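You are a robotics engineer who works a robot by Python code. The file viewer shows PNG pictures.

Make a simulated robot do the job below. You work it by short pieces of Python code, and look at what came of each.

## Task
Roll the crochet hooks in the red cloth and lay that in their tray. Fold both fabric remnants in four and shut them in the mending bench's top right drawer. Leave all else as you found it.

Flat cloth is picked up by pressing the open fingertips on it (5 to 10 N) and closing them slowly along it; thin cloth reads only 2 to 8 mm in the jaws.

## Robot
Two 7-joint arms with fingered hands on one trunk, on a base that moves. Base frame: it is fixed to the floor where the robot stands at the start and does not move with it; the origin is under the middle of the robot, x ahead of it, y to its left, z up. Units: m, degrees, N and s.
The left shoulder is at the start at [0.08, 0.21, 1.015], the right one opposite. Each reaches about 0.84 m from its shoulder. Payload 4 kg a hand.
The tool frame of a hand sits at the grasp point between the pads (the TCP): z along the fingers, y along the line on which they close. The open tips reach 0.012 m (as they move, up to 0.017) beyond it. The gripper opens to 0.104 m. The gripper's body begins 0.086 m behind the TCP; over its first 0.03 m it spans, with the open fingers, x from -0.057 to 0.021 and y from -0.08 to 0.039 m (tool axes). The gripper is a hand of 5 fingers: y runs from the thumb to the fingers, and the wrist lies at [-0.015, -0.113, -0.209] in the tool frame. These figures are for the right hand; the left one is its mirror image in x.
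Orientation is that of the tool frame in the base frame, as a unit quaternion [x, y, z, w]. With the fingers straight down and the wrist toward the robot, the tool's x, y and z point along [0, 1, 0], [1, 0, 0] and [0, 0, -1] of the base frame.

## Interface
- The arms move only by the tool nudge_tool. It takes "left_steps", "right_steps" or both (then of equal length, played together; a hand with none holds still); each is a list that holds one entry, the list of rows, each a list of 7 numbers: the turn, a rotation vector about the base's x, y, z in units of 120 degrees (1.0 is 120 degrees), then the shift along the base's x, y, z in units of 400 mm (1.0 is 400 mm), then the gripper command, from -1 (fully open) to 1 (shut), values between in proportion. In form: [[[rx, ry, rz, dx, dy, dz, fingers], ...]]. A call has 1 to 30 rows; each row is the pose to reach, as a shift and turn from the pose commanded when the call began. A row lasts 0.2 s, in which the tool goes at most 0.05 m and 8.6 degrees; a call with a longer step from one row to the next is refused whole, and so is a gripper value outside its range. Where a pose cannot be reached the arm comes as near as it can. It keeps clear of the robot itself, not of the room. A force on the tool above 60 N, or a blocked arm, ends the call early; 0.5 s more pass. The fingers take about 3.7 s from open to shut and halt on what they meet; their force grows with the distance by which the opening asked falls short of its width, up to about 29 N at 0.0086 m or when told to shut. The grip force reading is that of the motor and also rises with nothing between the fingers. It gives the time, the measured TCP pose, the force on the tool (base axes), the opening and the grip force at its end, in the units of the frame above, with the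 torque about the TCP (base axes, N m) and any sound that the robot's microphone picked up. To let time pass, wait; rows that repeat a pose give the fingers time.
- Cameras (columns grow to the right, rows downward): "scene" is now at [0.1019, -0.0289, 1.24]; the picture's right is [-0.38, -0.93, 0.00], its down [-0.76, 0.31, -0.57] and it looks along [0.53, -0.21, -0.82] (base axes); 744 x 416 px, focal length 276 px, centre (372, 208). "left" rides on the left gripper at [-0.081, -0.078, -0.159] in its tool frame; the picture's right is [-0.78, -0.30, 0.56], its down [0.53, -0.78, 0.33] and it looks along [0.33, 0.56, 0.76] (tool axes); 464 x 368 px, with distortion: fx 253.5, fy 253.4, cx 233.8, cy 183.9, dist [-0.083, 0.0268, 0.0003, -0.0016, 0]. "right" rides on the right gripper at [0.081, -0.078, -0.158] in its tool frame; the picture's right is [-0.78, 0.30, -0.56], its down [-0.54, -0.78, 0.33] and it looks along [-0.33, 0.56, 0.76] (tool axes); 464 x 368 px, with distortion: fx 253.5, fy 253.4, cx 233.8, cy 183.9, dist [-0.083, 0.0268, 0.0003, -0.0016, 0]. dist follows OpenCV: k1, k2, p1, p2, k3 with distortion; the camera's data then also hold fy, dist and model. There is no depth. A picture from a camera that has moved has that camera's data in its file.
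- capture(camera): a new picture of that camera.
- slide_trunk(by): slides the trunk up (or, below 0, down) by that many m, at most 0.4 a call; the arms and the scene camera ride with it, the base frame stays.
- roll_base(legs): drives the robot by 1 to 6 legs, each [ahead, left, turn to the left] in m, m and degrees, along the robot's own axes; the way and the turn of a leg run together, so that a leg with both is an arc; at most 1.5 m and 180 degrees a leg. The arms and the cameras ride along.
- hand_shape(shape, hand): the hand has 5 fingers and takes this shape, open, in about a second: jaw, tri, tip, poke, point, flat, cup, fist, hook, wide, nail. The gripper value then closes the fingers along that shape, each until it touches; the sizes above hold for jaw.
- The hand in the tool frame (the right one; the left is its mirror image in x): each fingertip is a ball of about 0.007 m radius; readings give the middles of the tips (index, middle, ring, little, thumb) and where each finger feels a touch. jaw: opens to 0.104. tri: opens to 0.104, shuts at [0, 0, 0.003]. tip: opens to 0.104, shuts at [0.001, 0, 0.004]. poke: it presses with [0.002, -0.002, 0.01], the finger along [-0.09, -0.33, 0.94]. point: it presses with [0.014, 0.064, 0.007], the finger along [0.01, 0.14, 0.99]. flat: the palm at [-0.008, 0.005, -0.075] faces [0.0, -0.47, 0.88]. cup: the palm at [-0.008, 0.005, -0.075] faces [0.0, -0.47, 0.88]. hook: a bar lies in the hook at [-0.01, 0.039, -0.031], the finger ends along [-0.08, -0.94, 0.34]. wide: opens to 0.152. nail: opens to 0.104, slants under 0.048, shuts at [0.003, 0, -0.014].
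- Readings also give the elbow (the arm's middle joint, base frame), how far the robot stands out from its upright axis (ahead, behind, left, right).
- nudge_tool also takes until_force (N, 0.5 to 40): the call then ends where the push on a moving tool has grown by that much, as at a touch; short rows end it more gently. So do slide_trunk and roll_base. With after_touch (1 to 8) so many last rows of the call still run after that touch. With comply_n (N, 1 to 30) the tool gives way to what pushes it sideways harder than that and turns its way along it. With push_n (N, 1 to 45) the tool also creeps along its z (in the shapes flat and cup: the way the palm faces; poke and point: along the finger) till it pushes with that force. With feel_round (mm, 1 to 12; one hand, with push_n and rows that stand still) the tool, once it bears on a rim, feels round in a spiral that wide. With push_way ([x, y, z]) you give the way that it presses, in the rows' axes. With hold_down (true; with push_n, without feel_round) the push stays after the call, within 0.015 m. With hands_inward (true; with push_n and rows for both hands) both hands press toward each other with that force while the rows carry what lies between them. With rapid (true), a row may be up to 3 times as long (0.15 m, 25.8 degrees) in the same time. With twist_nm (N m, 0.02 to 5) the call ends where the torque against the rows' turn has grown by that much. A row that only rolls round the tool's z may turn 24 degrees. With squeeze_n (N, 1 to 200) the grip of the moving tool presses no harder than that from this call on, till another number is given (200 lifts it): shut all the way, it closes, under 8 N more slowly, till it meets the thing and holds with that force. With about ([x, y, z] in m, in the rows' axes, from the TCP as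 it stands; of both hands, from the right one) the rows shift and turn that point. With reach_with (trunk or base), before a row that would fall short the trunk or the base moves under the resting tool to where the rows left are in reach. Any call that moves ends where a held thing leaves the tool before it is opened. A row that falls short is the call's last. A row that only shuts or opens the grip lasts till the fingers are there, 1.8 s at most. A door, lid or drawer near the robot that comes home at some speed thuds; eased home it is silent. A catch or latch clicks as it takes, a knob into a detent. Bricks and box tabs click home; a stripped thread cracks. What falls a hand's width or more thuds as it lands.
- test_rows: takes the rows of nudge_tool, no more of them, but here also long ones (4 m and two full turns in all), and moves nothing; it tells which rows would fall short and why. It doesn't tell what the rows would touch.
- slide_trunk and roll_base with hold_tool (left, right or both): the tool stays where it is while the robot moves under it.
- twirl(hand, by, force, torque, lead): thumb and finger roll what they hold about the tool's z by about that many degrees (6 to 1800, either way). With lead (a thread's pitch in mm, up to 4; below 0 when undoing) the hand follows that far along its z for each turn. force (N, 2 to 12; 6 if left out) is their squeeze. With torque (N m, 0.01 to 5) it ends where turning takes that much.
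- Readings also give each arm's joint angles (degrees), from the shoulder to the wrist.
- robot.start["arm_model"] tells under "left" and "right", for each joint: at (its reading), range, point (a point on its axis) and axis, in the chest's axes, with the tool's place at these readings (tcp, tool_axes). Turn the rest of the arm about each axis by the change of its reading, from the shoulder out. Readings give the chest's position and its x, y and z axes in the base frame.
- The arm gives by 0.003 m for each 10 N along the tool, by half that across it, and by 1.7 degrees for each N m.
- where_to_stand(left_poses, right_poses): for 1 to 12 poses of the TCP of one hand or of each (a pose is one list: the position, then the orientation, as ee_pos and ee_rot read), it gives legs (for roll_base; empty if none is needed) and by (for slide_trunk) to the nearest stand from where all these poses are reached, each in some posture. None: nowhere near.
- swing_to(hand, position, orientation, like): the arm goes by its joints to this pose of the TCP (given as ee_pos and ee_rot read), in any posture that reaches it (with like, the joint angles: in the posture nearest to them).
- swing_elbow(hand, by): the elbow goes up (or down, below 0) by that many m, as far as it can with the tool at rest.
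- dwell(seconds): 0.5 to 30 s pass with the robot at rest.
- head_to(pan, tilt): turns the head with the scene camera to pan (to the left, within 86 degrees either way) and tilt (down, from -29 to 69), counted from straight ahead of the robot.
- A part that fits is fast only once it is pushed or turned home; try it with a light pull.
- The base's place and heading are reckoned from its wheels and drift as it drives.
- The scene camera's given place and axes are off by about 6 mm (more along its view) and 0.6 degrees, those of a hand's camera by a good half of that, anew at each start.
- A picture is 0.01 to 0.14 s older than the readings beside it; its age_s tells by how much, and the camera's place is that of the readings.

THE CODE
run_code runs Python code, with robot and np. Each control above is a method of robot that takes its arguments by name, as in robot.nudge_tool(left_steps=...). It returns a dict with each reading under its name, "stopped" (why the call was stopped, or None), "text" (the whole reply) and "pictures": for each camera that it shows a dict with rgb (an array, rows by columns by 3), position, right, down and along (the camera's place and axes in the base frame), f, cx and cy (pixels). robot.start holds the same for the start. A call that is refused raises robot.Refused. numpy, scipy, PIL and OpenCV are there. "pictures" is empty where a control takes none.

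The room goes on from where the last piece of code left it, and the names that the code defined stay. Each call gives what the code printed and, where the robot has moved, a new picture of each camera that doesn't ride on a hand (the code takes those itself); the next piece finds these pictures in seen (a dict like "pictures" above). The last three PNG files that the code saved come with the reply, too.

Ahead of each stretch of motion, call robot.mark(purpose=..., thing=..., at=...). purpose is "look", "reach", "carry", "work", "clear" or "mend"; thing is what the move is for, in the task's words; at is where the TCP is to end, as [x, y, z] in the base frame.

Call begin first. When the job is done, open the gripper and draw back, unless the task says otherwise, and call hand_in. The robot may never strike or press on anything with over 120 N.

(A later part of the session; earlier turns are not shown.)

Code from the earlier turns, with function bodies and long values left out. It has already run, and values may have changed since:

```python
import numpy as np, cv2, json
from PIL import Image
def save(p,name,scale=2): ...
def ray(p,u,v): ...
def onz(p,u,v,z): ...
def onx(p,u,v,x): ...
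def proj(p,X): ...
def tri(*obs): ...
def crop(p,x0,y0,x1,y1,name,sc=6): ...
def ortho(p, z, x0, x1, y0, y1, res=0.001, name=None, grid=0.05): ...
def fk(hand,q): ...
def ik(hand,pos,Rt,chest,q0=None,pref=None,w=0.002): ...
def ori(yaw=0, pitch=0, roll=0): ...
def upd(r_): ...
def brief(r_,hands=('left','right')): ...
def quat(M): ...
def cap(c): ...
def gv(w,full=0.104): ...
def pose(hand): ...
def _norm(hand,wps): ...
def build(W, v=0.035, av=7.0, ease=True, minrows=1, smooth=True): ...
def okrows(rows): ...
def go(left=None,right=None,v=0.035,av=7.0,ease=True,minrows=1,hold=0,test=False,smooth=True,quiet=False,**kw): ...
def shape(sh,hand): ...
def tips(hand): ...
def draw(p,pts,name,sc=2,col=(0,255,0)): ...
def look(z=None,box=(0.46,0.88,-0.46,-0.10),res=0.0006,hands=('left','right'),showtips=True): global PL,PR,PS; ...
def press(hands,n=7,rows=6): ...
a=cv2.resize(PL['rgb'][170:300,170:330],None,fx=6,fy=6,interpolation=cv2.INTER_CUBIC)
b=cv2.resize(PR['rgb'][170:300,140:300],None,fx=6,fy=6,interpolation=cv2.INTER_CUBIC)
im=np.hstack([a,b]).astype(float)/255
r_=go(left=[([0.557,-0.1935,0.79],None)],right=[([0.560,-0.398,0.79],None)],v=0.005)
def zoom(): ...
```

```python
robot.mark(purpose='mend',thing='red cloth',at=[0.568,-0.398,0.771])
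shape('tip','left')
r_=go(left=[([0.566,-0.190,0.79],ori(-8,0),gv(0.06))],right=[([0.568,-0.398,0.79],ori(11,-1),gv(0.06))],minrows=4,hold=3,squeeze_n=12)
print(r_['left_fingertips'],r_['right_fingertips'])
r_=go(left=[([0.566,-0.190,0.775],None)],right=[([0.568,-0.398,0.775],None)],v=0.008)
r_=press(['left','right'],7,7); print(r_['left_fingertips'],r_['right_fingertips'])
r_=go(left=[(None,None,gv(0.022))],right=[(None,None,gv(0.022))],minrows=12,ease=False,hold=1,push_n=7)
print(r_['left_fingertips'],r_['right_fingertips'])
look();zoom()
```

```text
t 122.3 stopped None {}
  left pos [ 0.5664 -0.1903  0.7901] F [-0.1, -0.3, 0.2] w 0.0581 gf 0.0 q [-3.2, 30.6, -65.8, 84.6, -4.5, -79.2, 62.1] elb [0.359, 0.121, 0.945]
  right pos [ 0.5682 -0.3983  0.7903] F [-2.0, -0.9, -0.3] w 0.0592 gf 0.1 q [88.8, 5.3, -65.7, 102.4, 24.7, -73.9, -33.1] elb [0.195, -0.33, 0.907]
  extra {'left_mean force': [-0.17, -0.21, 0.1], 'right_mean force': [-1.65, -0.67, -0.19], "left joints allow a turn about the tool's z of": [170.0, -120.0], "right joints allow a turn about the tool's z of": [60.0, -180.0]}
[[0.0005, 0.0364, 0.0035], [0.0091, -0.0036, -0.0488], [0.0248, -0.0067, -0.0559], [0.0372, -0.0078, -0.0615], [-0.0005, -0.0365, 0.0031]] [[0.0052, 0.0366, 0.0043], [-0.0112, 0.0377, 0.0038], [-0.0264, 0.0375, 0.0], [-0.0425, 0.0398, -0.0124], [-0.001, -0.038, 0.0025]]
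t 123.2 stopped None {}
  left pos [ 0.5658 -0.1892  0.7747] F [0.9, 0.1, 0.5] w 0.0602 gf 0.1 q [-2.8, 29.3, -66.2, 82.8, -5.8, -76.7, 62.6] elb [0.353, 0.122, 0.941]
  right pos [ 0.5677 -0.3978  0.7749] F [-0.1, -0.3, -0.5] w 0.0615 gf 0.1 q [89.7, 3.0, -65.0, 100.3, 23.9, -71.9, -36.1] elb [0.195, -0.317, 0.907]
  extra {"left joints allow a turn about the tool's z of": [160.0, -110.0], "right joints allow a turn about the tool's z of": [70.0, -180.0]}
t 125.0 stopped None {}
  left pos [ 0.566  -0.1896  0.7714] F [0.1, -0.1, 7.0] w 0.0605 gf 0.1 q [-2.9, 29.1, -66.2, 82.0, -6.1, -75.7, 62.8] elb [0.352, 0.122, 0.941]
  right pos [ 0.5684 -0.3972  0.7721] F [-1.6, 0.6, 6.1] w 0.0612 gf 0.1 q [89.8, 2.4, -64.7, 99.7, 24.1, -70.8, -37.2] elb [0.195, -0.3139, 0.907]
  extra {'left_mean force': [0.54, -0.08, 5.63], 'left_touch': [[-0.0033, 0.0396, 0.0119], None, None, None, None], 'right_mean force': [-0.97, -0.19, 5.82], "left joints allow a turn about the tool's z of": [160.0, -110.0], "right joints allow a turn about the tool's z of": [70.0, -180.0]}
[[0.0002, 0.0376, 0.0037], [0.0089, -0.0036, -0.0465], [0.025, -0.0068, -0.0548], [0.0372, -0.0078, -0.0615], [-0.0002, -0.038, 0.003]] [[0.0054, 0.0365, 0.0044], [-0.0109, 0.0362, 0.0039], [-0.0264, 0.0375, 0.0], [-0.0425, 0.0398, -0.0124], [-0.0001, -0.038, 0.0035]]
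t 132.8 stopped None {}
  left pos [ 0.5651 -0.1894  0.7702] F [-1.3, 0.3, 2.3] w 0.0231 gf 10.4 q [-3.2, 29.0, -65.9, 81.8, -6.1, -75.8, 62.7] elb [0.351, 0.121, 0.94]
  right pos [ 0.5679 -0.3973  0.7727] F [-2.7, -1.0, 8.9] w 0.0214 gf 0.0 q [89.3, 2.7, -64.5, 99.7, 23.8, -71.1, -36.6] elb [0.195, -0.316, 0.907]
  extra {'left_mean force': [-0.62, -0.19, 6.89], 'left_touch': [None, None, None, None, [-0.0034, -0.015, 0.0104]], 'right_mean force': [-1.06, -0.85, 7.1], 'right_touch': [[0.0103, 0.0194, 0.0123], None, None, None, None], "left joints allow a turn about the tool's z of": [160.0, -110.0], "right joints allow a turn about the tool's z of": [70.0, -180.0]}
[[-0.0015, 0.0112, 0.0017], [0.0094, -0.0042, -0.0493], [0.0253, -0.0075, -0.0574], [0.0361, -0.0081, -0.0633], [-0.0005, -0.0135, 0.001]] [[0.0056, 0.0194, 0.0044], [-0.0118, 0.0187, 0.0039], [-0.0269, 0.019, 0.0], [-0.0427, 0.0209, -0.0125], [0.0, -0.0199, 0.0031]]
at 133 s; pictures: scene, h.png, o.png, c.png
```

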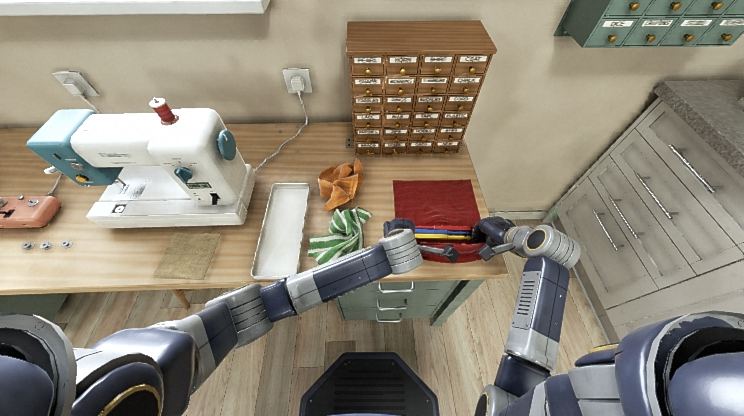

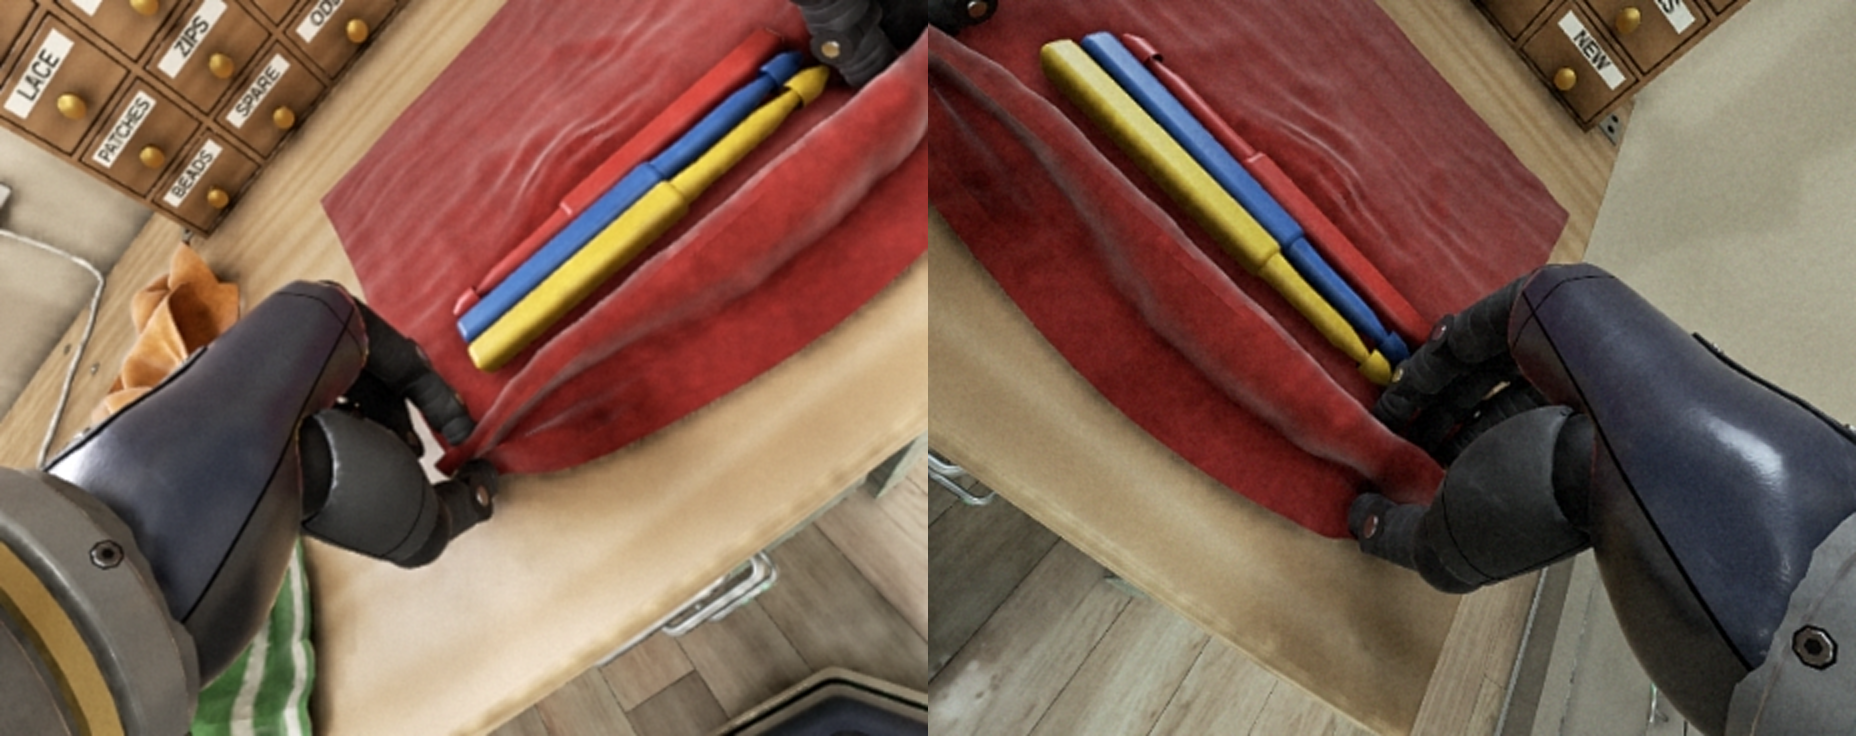

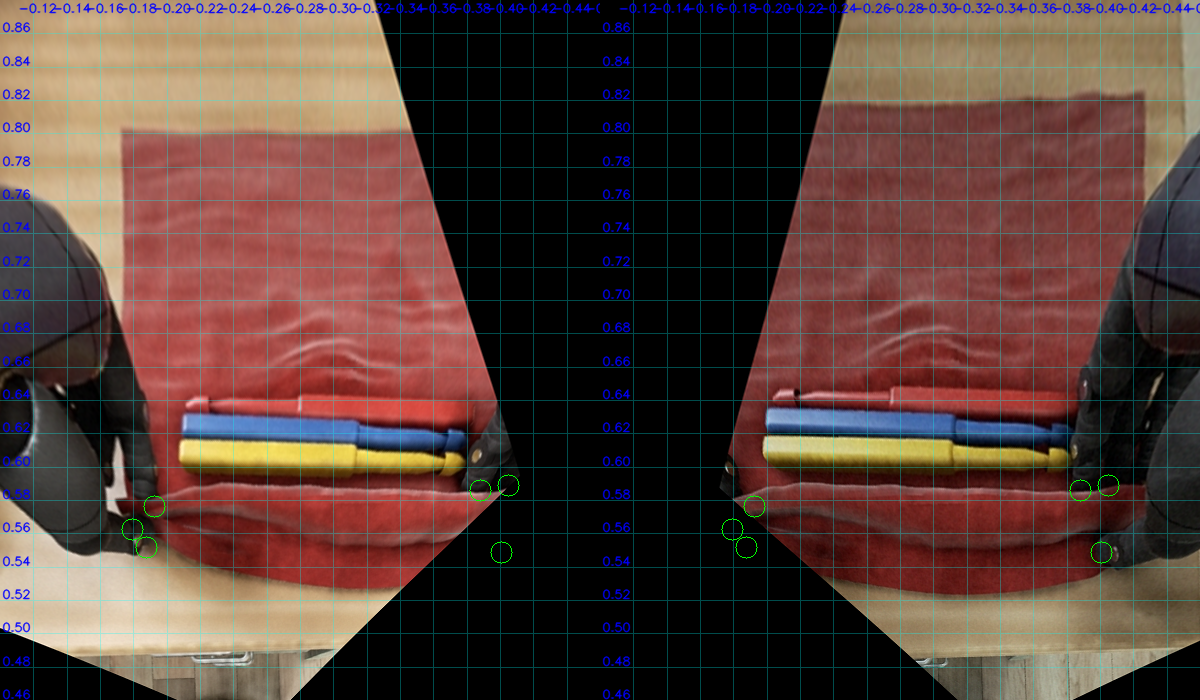

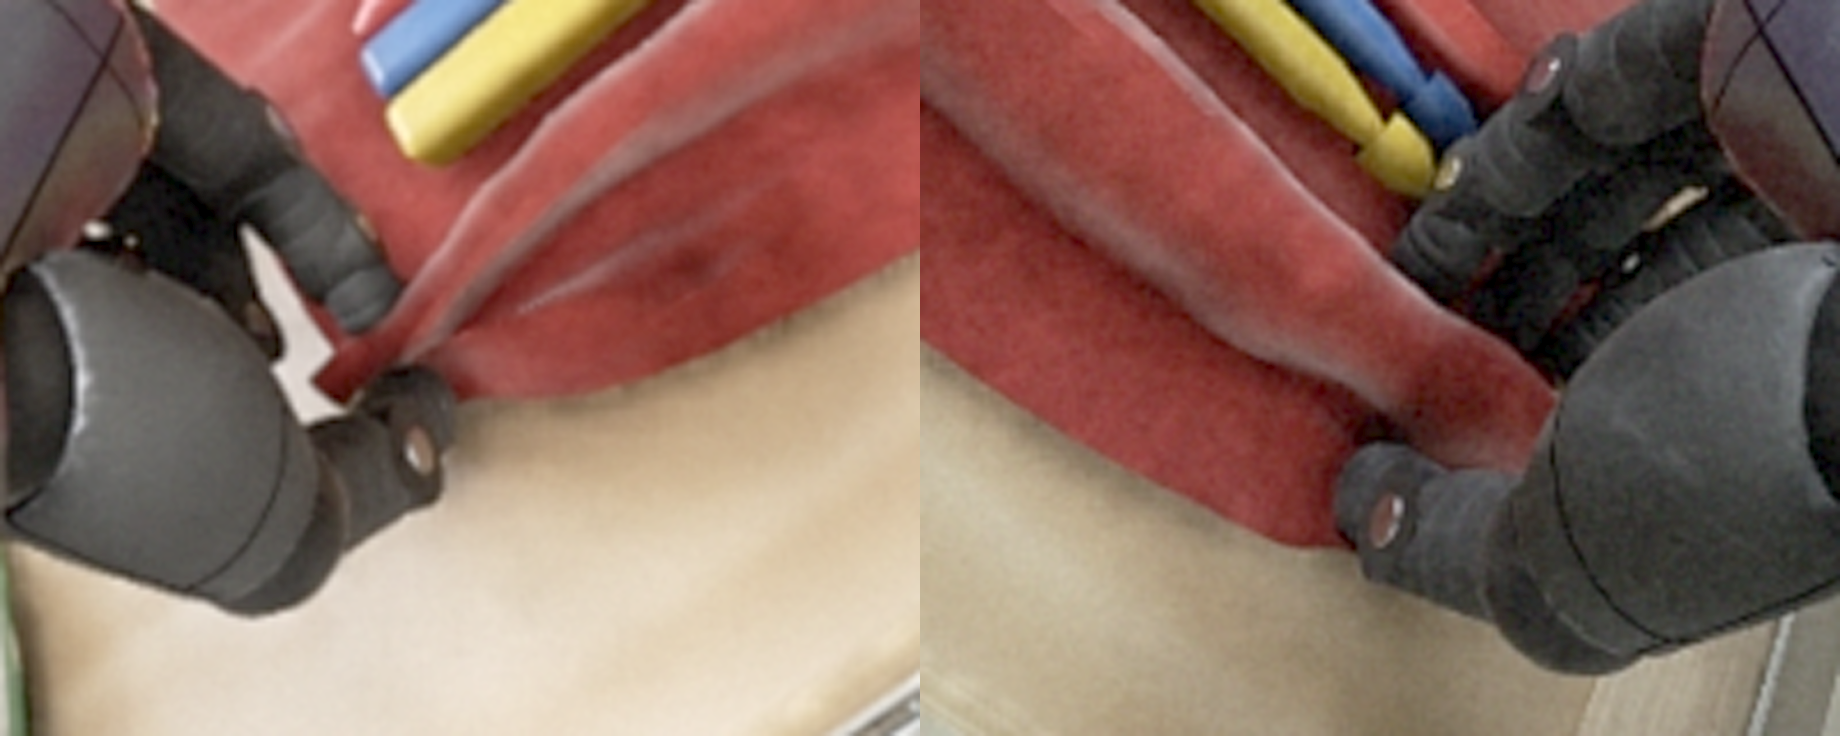

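```python
robot.mark(purpose='work',thing='red cloth',at=[0.62,-0.398,0.80])
r_=go(left=[(None,None,1.0)],right=[(None,None,1.0)],minrows=5,ease=False,hold=1,push_n=5,squeeze_n=12)
print(r_['left_fingertips'],r_['right_fingertips'])
look();zoom()
```

```text
t 135.3 stopped None {}
  left pos [ 0.5655 -0.1894  0.7709] F [0.0, 0.1, 5.2] w 0.0071 gf 12.6 q [-3.0, 28.8, -65.9, 82.1, -6.3, -75.7, 62.6] elb [0.351, 0.122, 0.94]
  right pos [ 0.5679 -0.3973  0.7718] F [-0.1, -0.6, 5.8] w 0.0075 gf 11.9 q [89.3, 2.6, -64.4, 99.6, 23.9, -71.1, -36.9] elb [0.195, -0.315, 0.907]
  extra {'left_mean force': [0.04, 0.04, 5.53], 'left_touch': [[-0.0045, 0.0098, 0.0109], None, None, None, [-0.0042, -0.011, 0.0105]], 'right_mean force': [0.33, -1.76, 4.84], "left joints allow a turn about the tool's z of": [160.0, -110.0], "right joints allow a turn about the tool's z of": [70.0, -180.0]}
[[-0.0009, 0.0066, 0.0036], [0.0081, -0.0026, -0.0583], [0.0259, -0.0042, -0.0654], [0.0368, -0.006, -0.0704], [-0.0006, -0.0079, 0.0022]] [[0.0055, 0.0089, 0.0035], [-0.0108, 0.0093, 0.0029], [-0.0265, 0.006, 0.0013], [-0.0422, 0.008, -0.0122], [0.002, -0.0035, 0.0004]]
at 136 s; pictures: scene, h.png, o.png, c.png
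```

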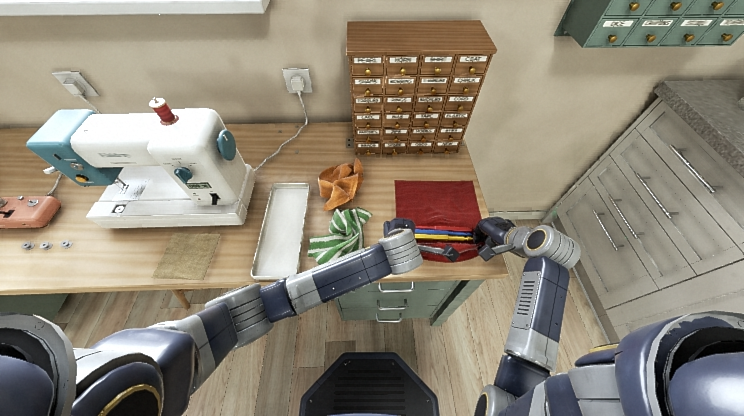

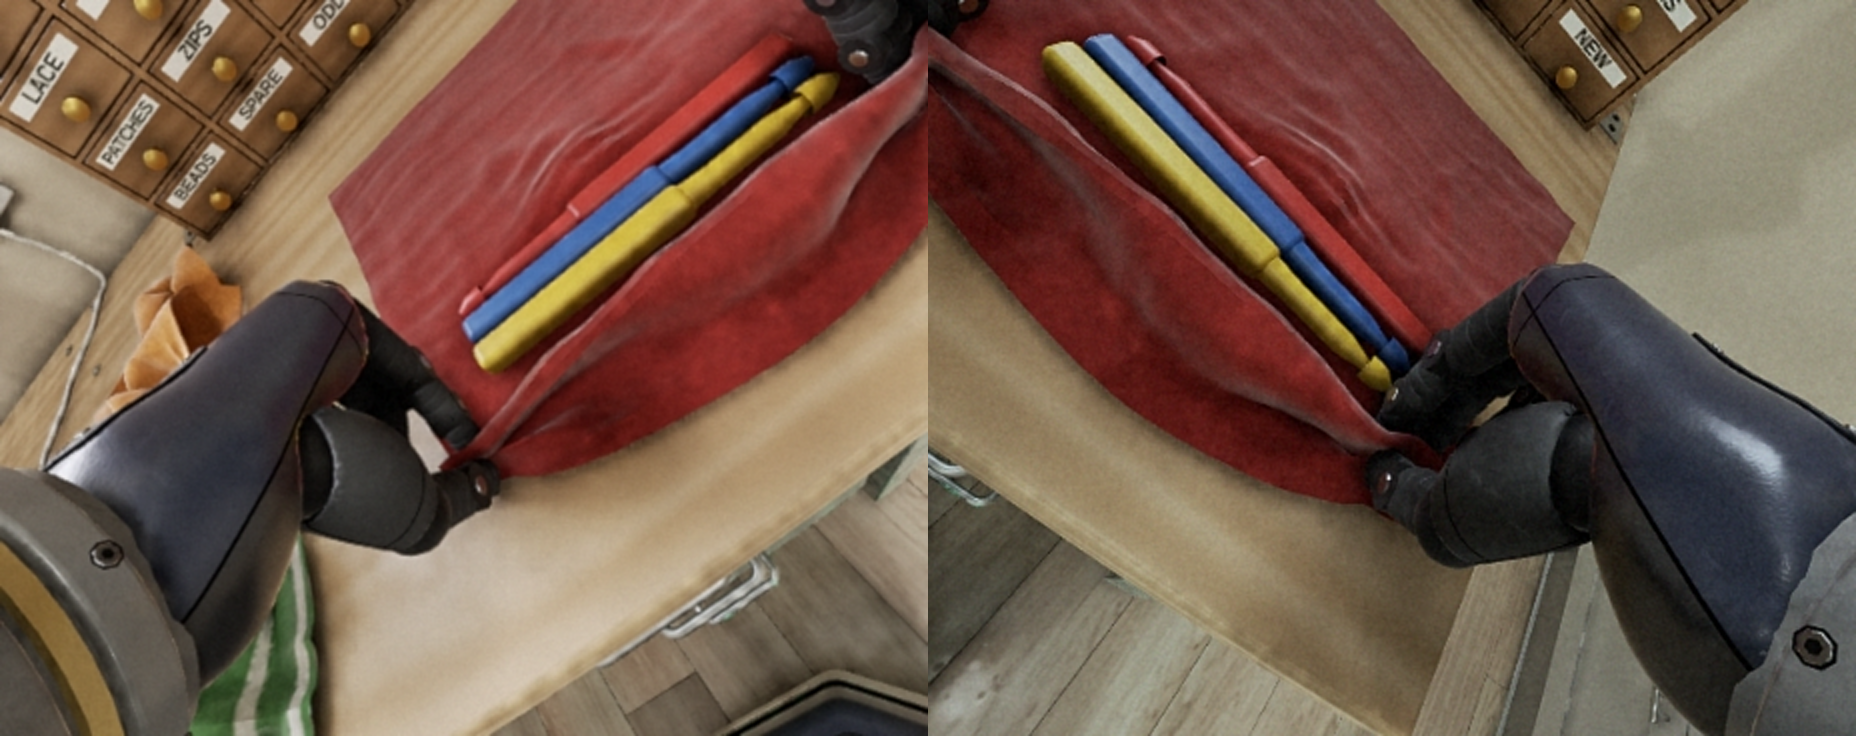

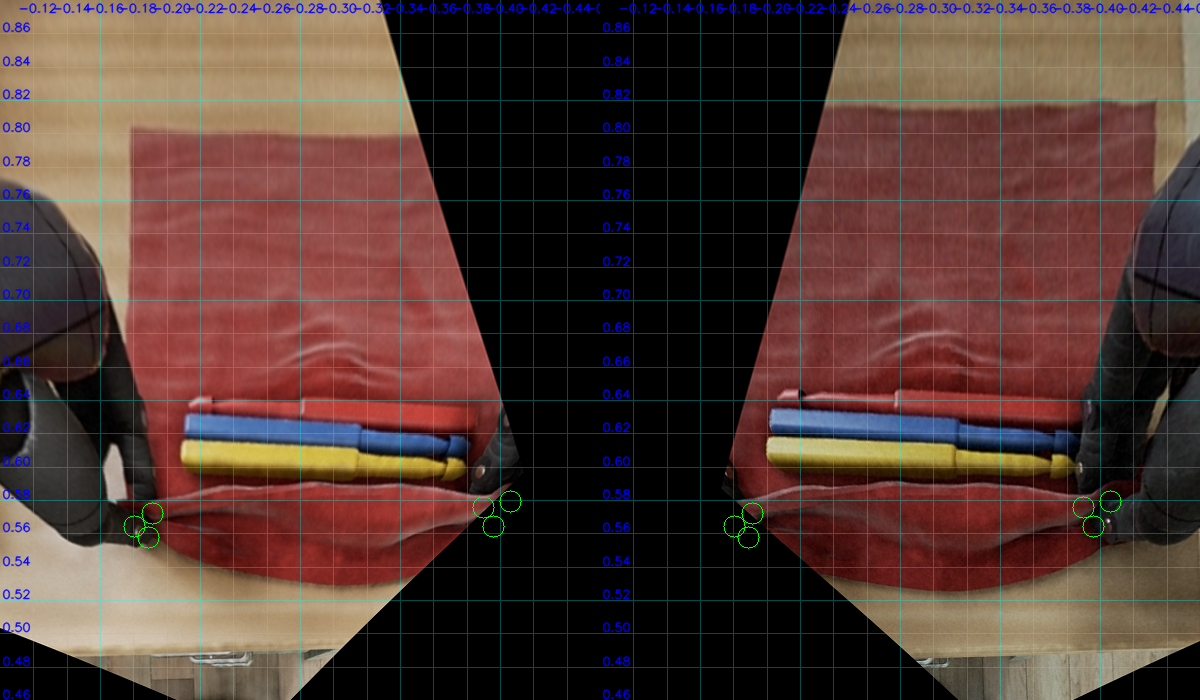

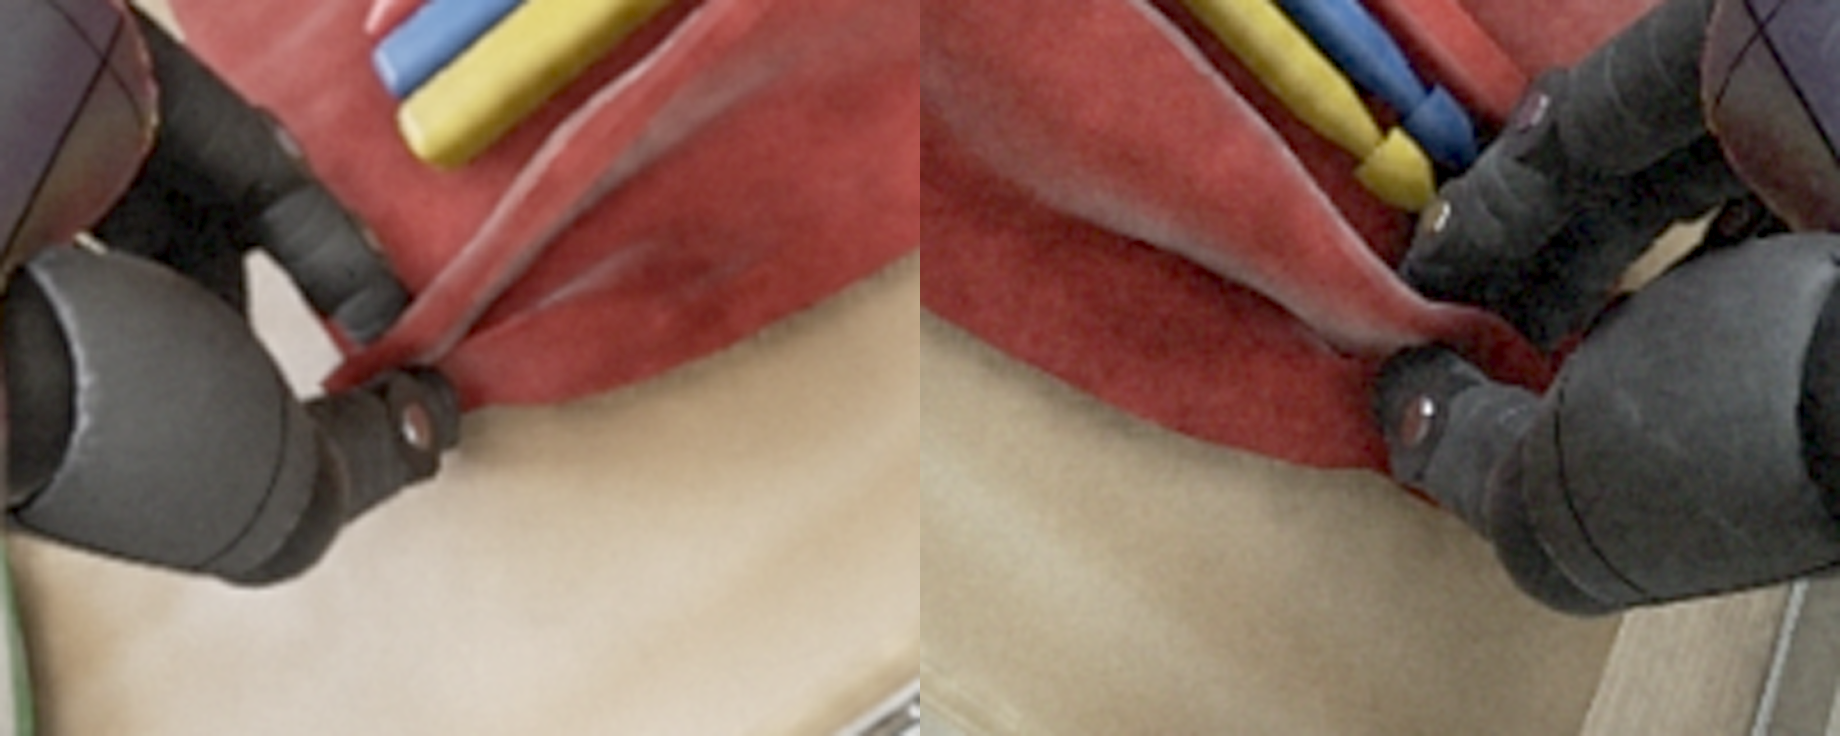

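```python
r_=go(left=[([0.572,-0.188,0.79],None),([0.592,-0.187,0.812],ori(-8,-5))],right=[([0.572,-0.399,0.79],None),([0.590,-0.400,0.812],ori(11,-6))],v=0.006)
look();zoom()
```

```text
t 138.1 stopped None {}
  left pos [ 0.5921 -0.1882  0.8093] F [-1.3, -0.9, -0.6] w 0.0068 gf 11.7 q [-5.6, 36.6, -59.5, 80.8, 4.4, -81.8, 57.0] elb [0.384, 0.111, 0.96]
  right pos [ 0.59   -0.4001  0.8096] F [-2.0, 0.2, -0.4] w 0.0071 gf 12.2 q [74.2, 20.4, -63.4, 99.1, 27.9, -77.8, -16.9] elb [0.222, -0.407, 0.923]
  extra {"left joints allow a turn about the tool's z of": [140.0, -100.0], "right joints allow a turn about the tool's z of": [100.0, -170.0]}
at 138 s; pictures: scene, h.png, o.png, c.png
```

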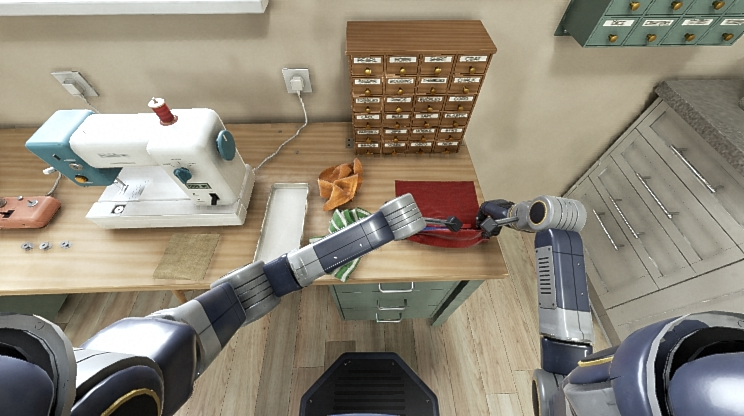

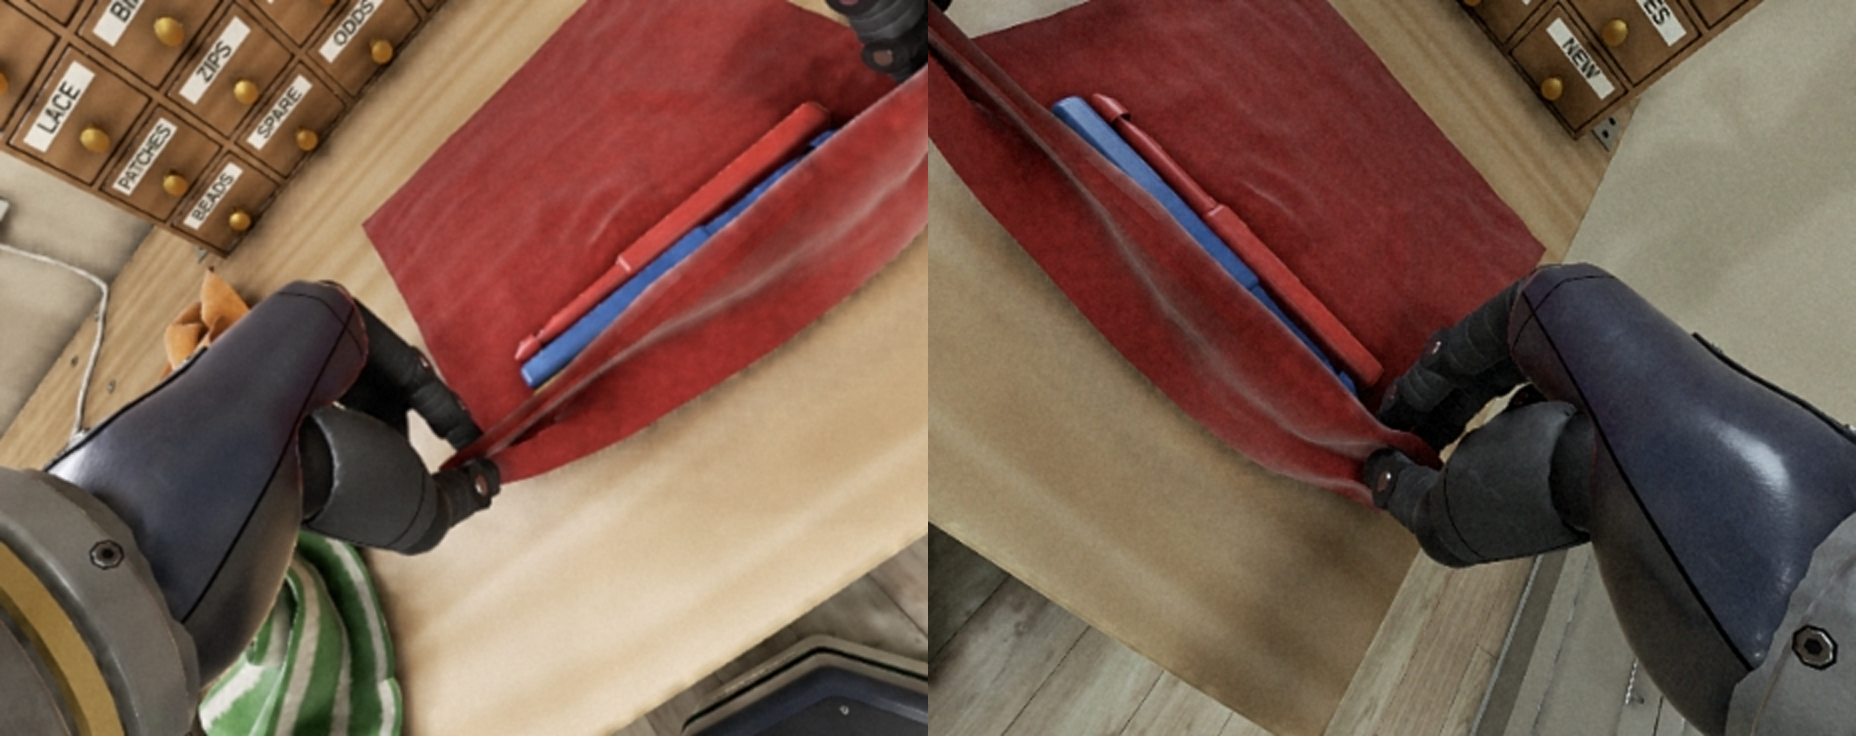

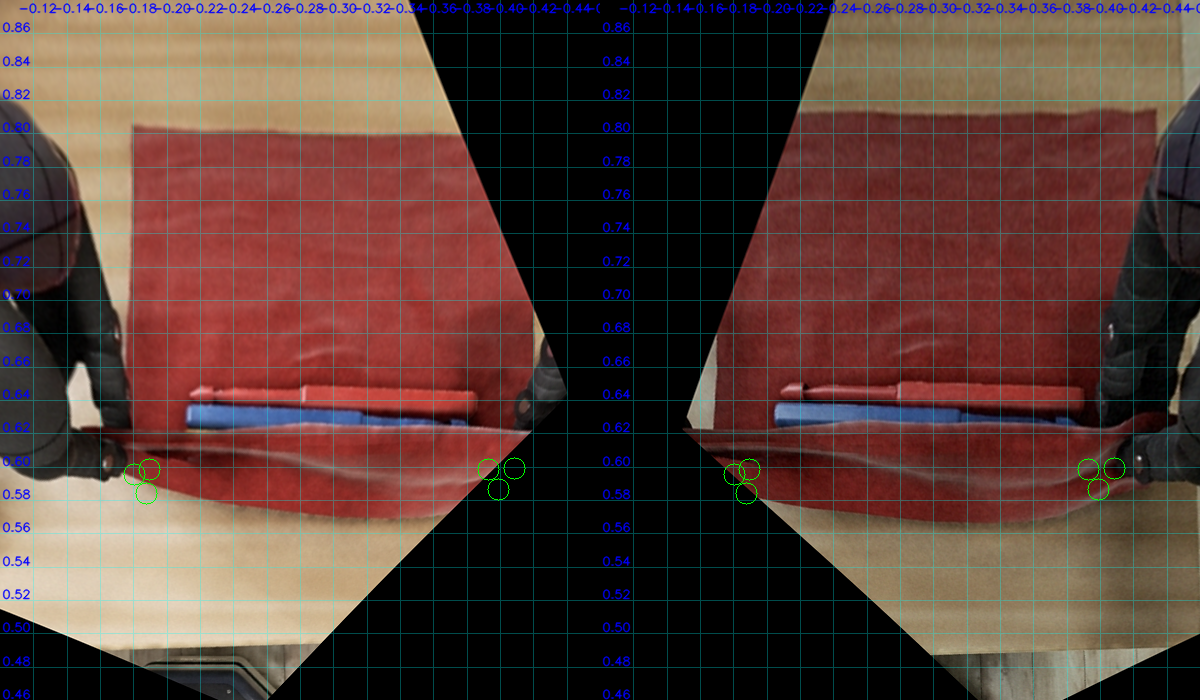

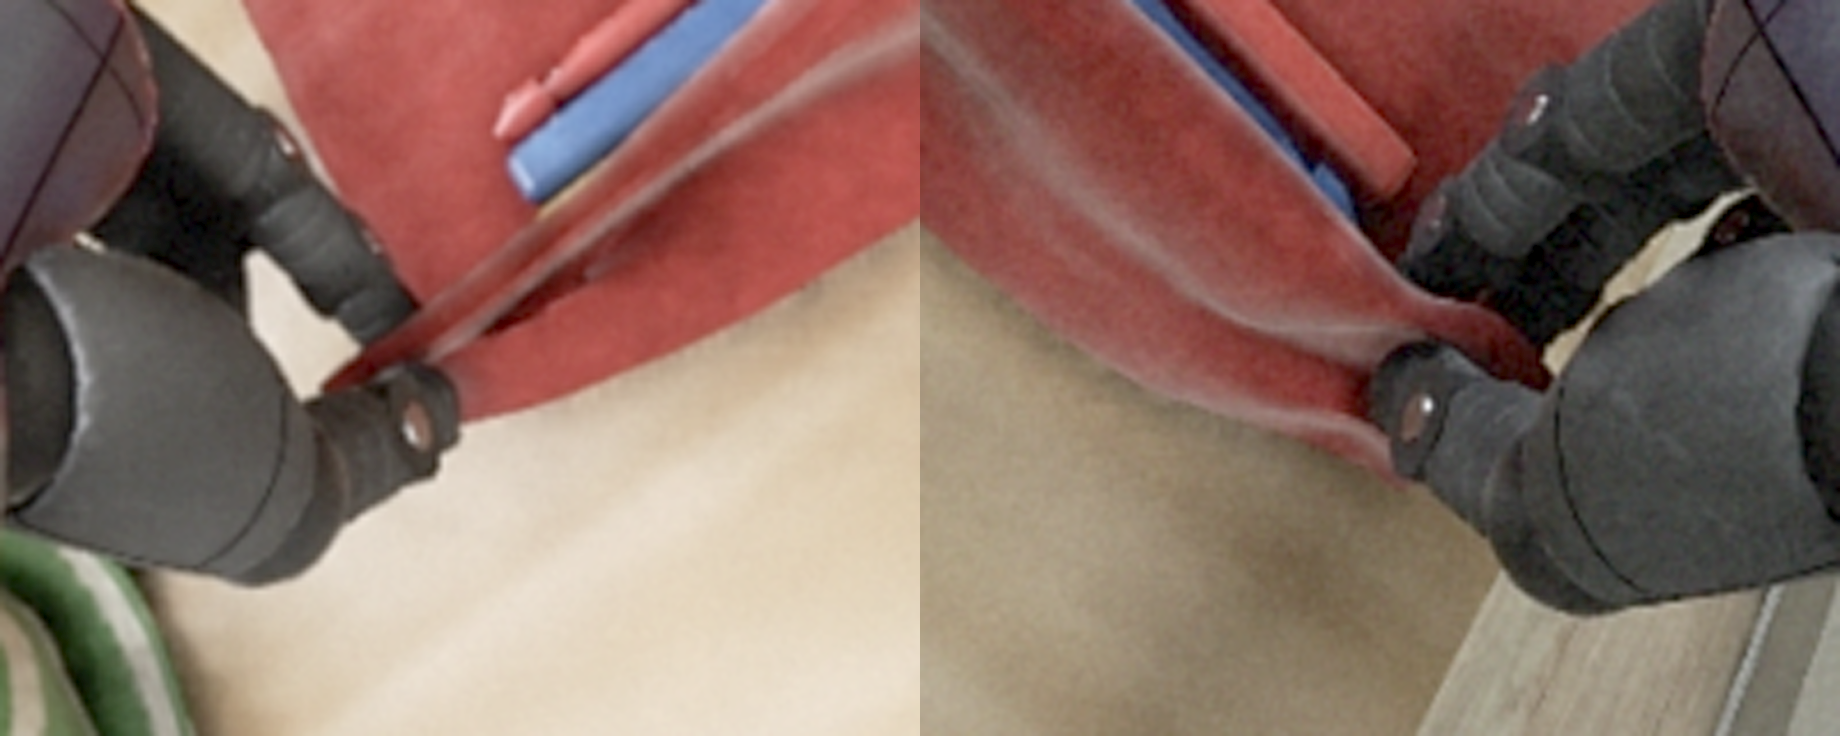

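```python
Lw=[([0.63,-0.186,0.814],ori(-8,-12)),([0.665,-0.186,0.802],ori(-8,-18)),([0.682,-0.186,0.788],ori(-8,-20))]
Rw=[([0.628,-0.402,0.814],ori(11,-12)),([0.663,-0.403,0.802],ori(11,-18)),([0.680,-0.403,0.788],ori(11,-20))]
t=go(left=Lw,right=Rw,v=0.008,test=True)
r_=go(left=Lw,right=Rw,v=0.008)
look();zoom()
```

```text
every row is in reach
left fingertips at the last pose, as now bent (base frame): [[0.687, -0.187, 0.783], [0.702, -0.18, 0.844], [0.704, -0.162, 0.85], [0.706, -0.151, 0.856], [0.674, -0.185, 0.789]]
right fingertips at the last pose, as now bent (base frame): [[0.687, -0.396, 0.781], [0.688, -0.412, 0.782], [0.689, -0.429, 0.785], [0.698, -0.444, 0.797], [0.676, -0.403, 0.789]]
t 141.4 stopped None {}
  left pos [ 0.6821 -0.1862  0.7876] F [-1.6, -3.8, 0.3] w 0.0065 gf 12.1 q [-16.7, 55.4, -46.9, 41.3, 26.5, -73.8, 39.1] elb [0.446, 0.056, 1.026]
  right pos [ 0.6804 -0.402   0.7881] F [1.0, 2.1, -0.1] w 0.0071 gf 12.0 q [44.1, 45.4, -56.6, 65.8, 38.0, -76.8, -5.3] elb [0.35, -0.464, 0.989]
  extra {"left joints allow a turn about the tool's z of": [60.0, -40.0], "right joints allow a turn about the tool's z of": [110.0, -60.0]}
at 141 s; pictures: scene, h.png, o.png, c.png
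```

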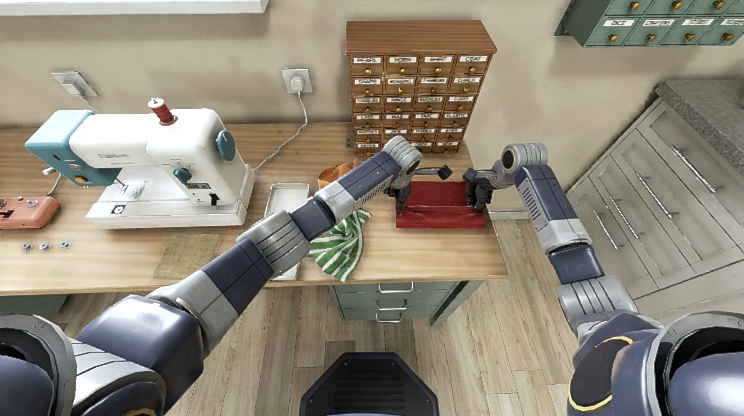

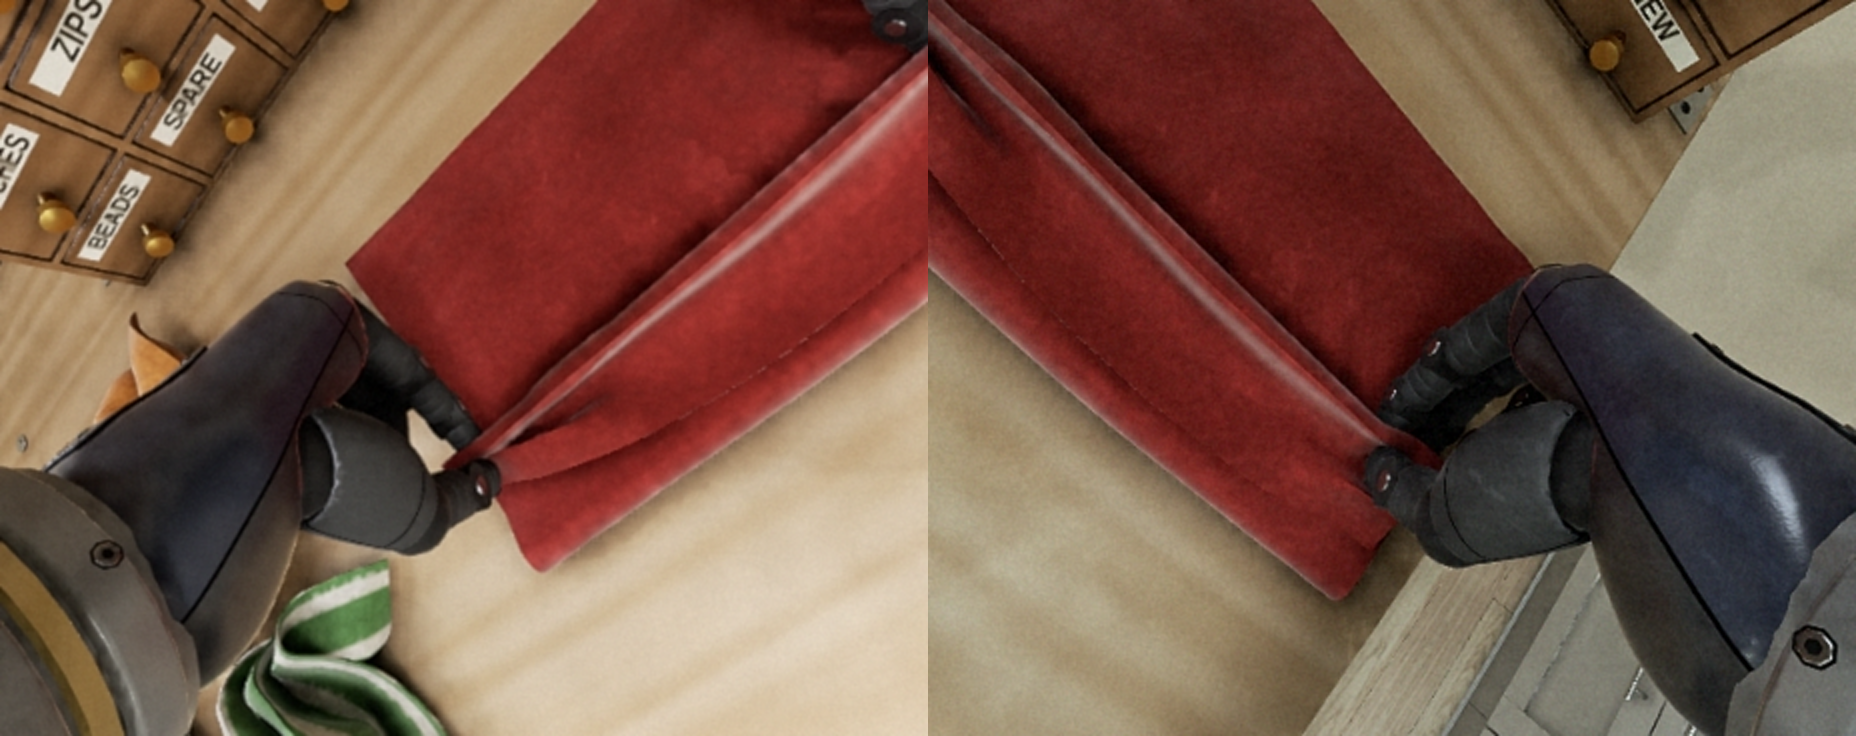

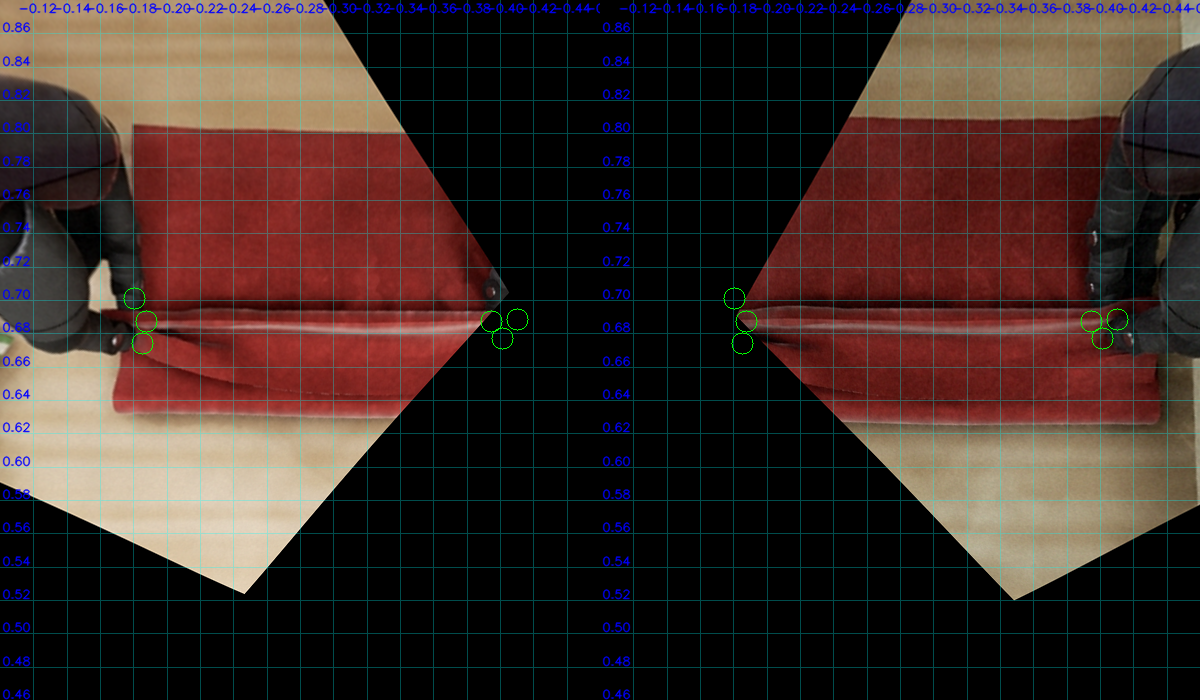

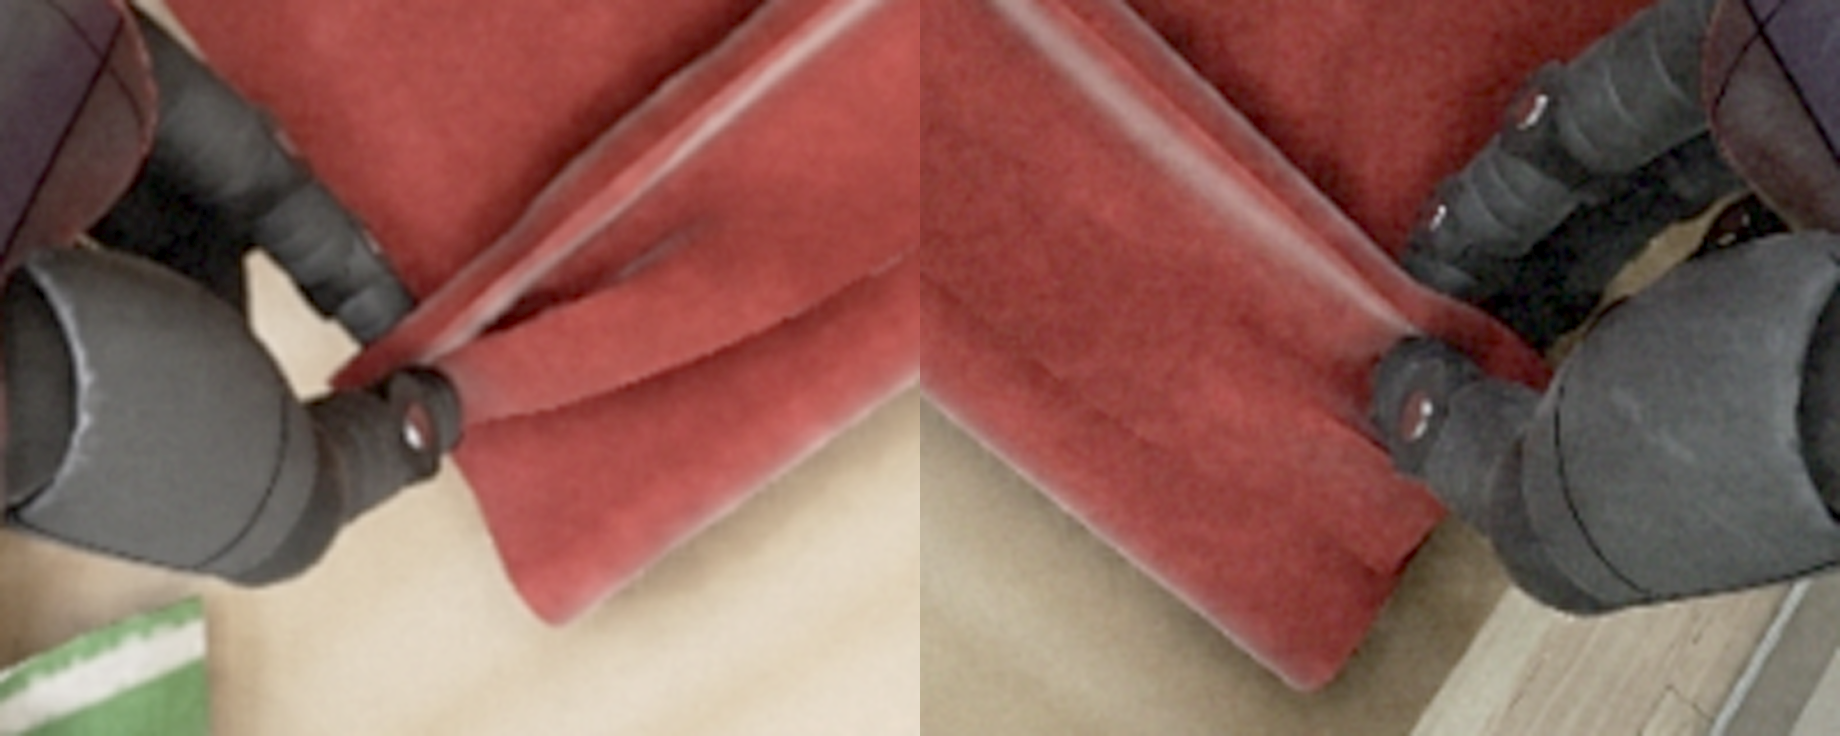

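```python
r_=go(left=[([0.686,-0.187,0.7765],None)],right=[([0.684,-0.401,0.7775],None)],v=0.004)
robot.mark(purpose='clear',thing='red cloth',at=[0.70,-0.40,0.82])
r_=go(left=[([0.690,-0.187,0.778],None,gv(0.028))],right=[([0.688,-0.401,0.779],None,gv(0.028))],minrows=3,hold=2)
robot.mark(purpose='reach',thing='red cloth',at=[0.765,-0.405,0.772])
Lw=[([0.70,-0.187,0.81],ori(-8,-15),gv(0.035)),([0.74,-0.192,0.825],ori(-8,-3),gv(0.05)),([0.762,-0.198,0.805],ori(-8,0),gv(0.056))]
Rw=[([0.70,-0.401,0.81],ori(10,-15),gv(0.035)),([0.74,-0.403,0.825],ori(9,-3),gv(0.05)),([0.762,-0.406,0.805],ori(8,-1),gv(0.056))]
r_=go(left=Lw,right=Rw,v=0.015)
look()
```

```text
t 142.9 stopped None {}
  left pos [ 0.6867 -0.1867  0.7773] F [-1.0, -2.4, -0.1] w 0.0065 gf 12.1 q [-17.8, 55.8, -46.6, 37.9, 26.6, -71.2, 38.4] elb [0.446, 0.051, 1.027]
  right pos [ 0.6841 -0.4015  0.7773] F [0.2, 1.1, 0.6] w 0.0071 gf 12.7 q [42.7, 45.5, -56.3, 62.8, 38.2, -75.1, -6.0] elb [0.354, -0.461, 0.989]
  extra {"left joints allow a turn about the tool's z of": [60.0, -30.0], "right joints allow a turn about the tool's z of": [110.0, -60.0]}
t 144.5 stopped None {}
  left pos [ 0.6894 -0.186   0.7784] F [-2.2, 1.0, 2.6] w 0.0272 gf 0.1 q [-18.0, 56.3, -46.4, 36.9, 26.7, -71.0, 38.0] elb [0.447, 0.05, 1.029]
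  right pos [ 0.6872 -0.4024  0.7789] F [-0.3, -2.1, 1.7] w 0.0265 gf 0.1 q [42.1, 46.1, -56.0, 61.9, 38.5, -75.0, -6.2] elb [0.3571, -0.461, 0.991]
  extra {'left_mean force': [-2.21, 1.15, 1.69], 'left_touch': [[-0.0028, 0.0216, 0.012], None, None, None, None], 'right_mean force': [-0.93, -1.66, 0.82], "left joints allow a turn about the tool's z of": [60.0, -30.0], "right joints allow a turn about the tool's z of": [110.0, -60.0]}
t 146.9 stopped None {}
  left pos [ 0.7623 -0.1987  0.8038] F [-0.1, 0.0, 1.7] w 0.0544 gf 0.0 q [-16.3, 56.4, -51.6, 39.2, 14.6, -56.3, 47.3] elb [0.45, 0.058, 1.03]
  right pos [ 0.7619 -0.4059  0.8039] F [-1.1, -2.0, 0.4] w 0.0547 gf 0.0 q [42.1, 45.1, -52.2, 61.8, 37.9, -56.9, -6.7] elb [0.354, -0.458, 0.986]
  extra {"left joints allow a turn about the tool's z of": [60.0, -40.0], "right joints allow a turn about the tool's z of": [110.0, -60.0]}
at 147 s; pictures: scene, h.png, o.png
```

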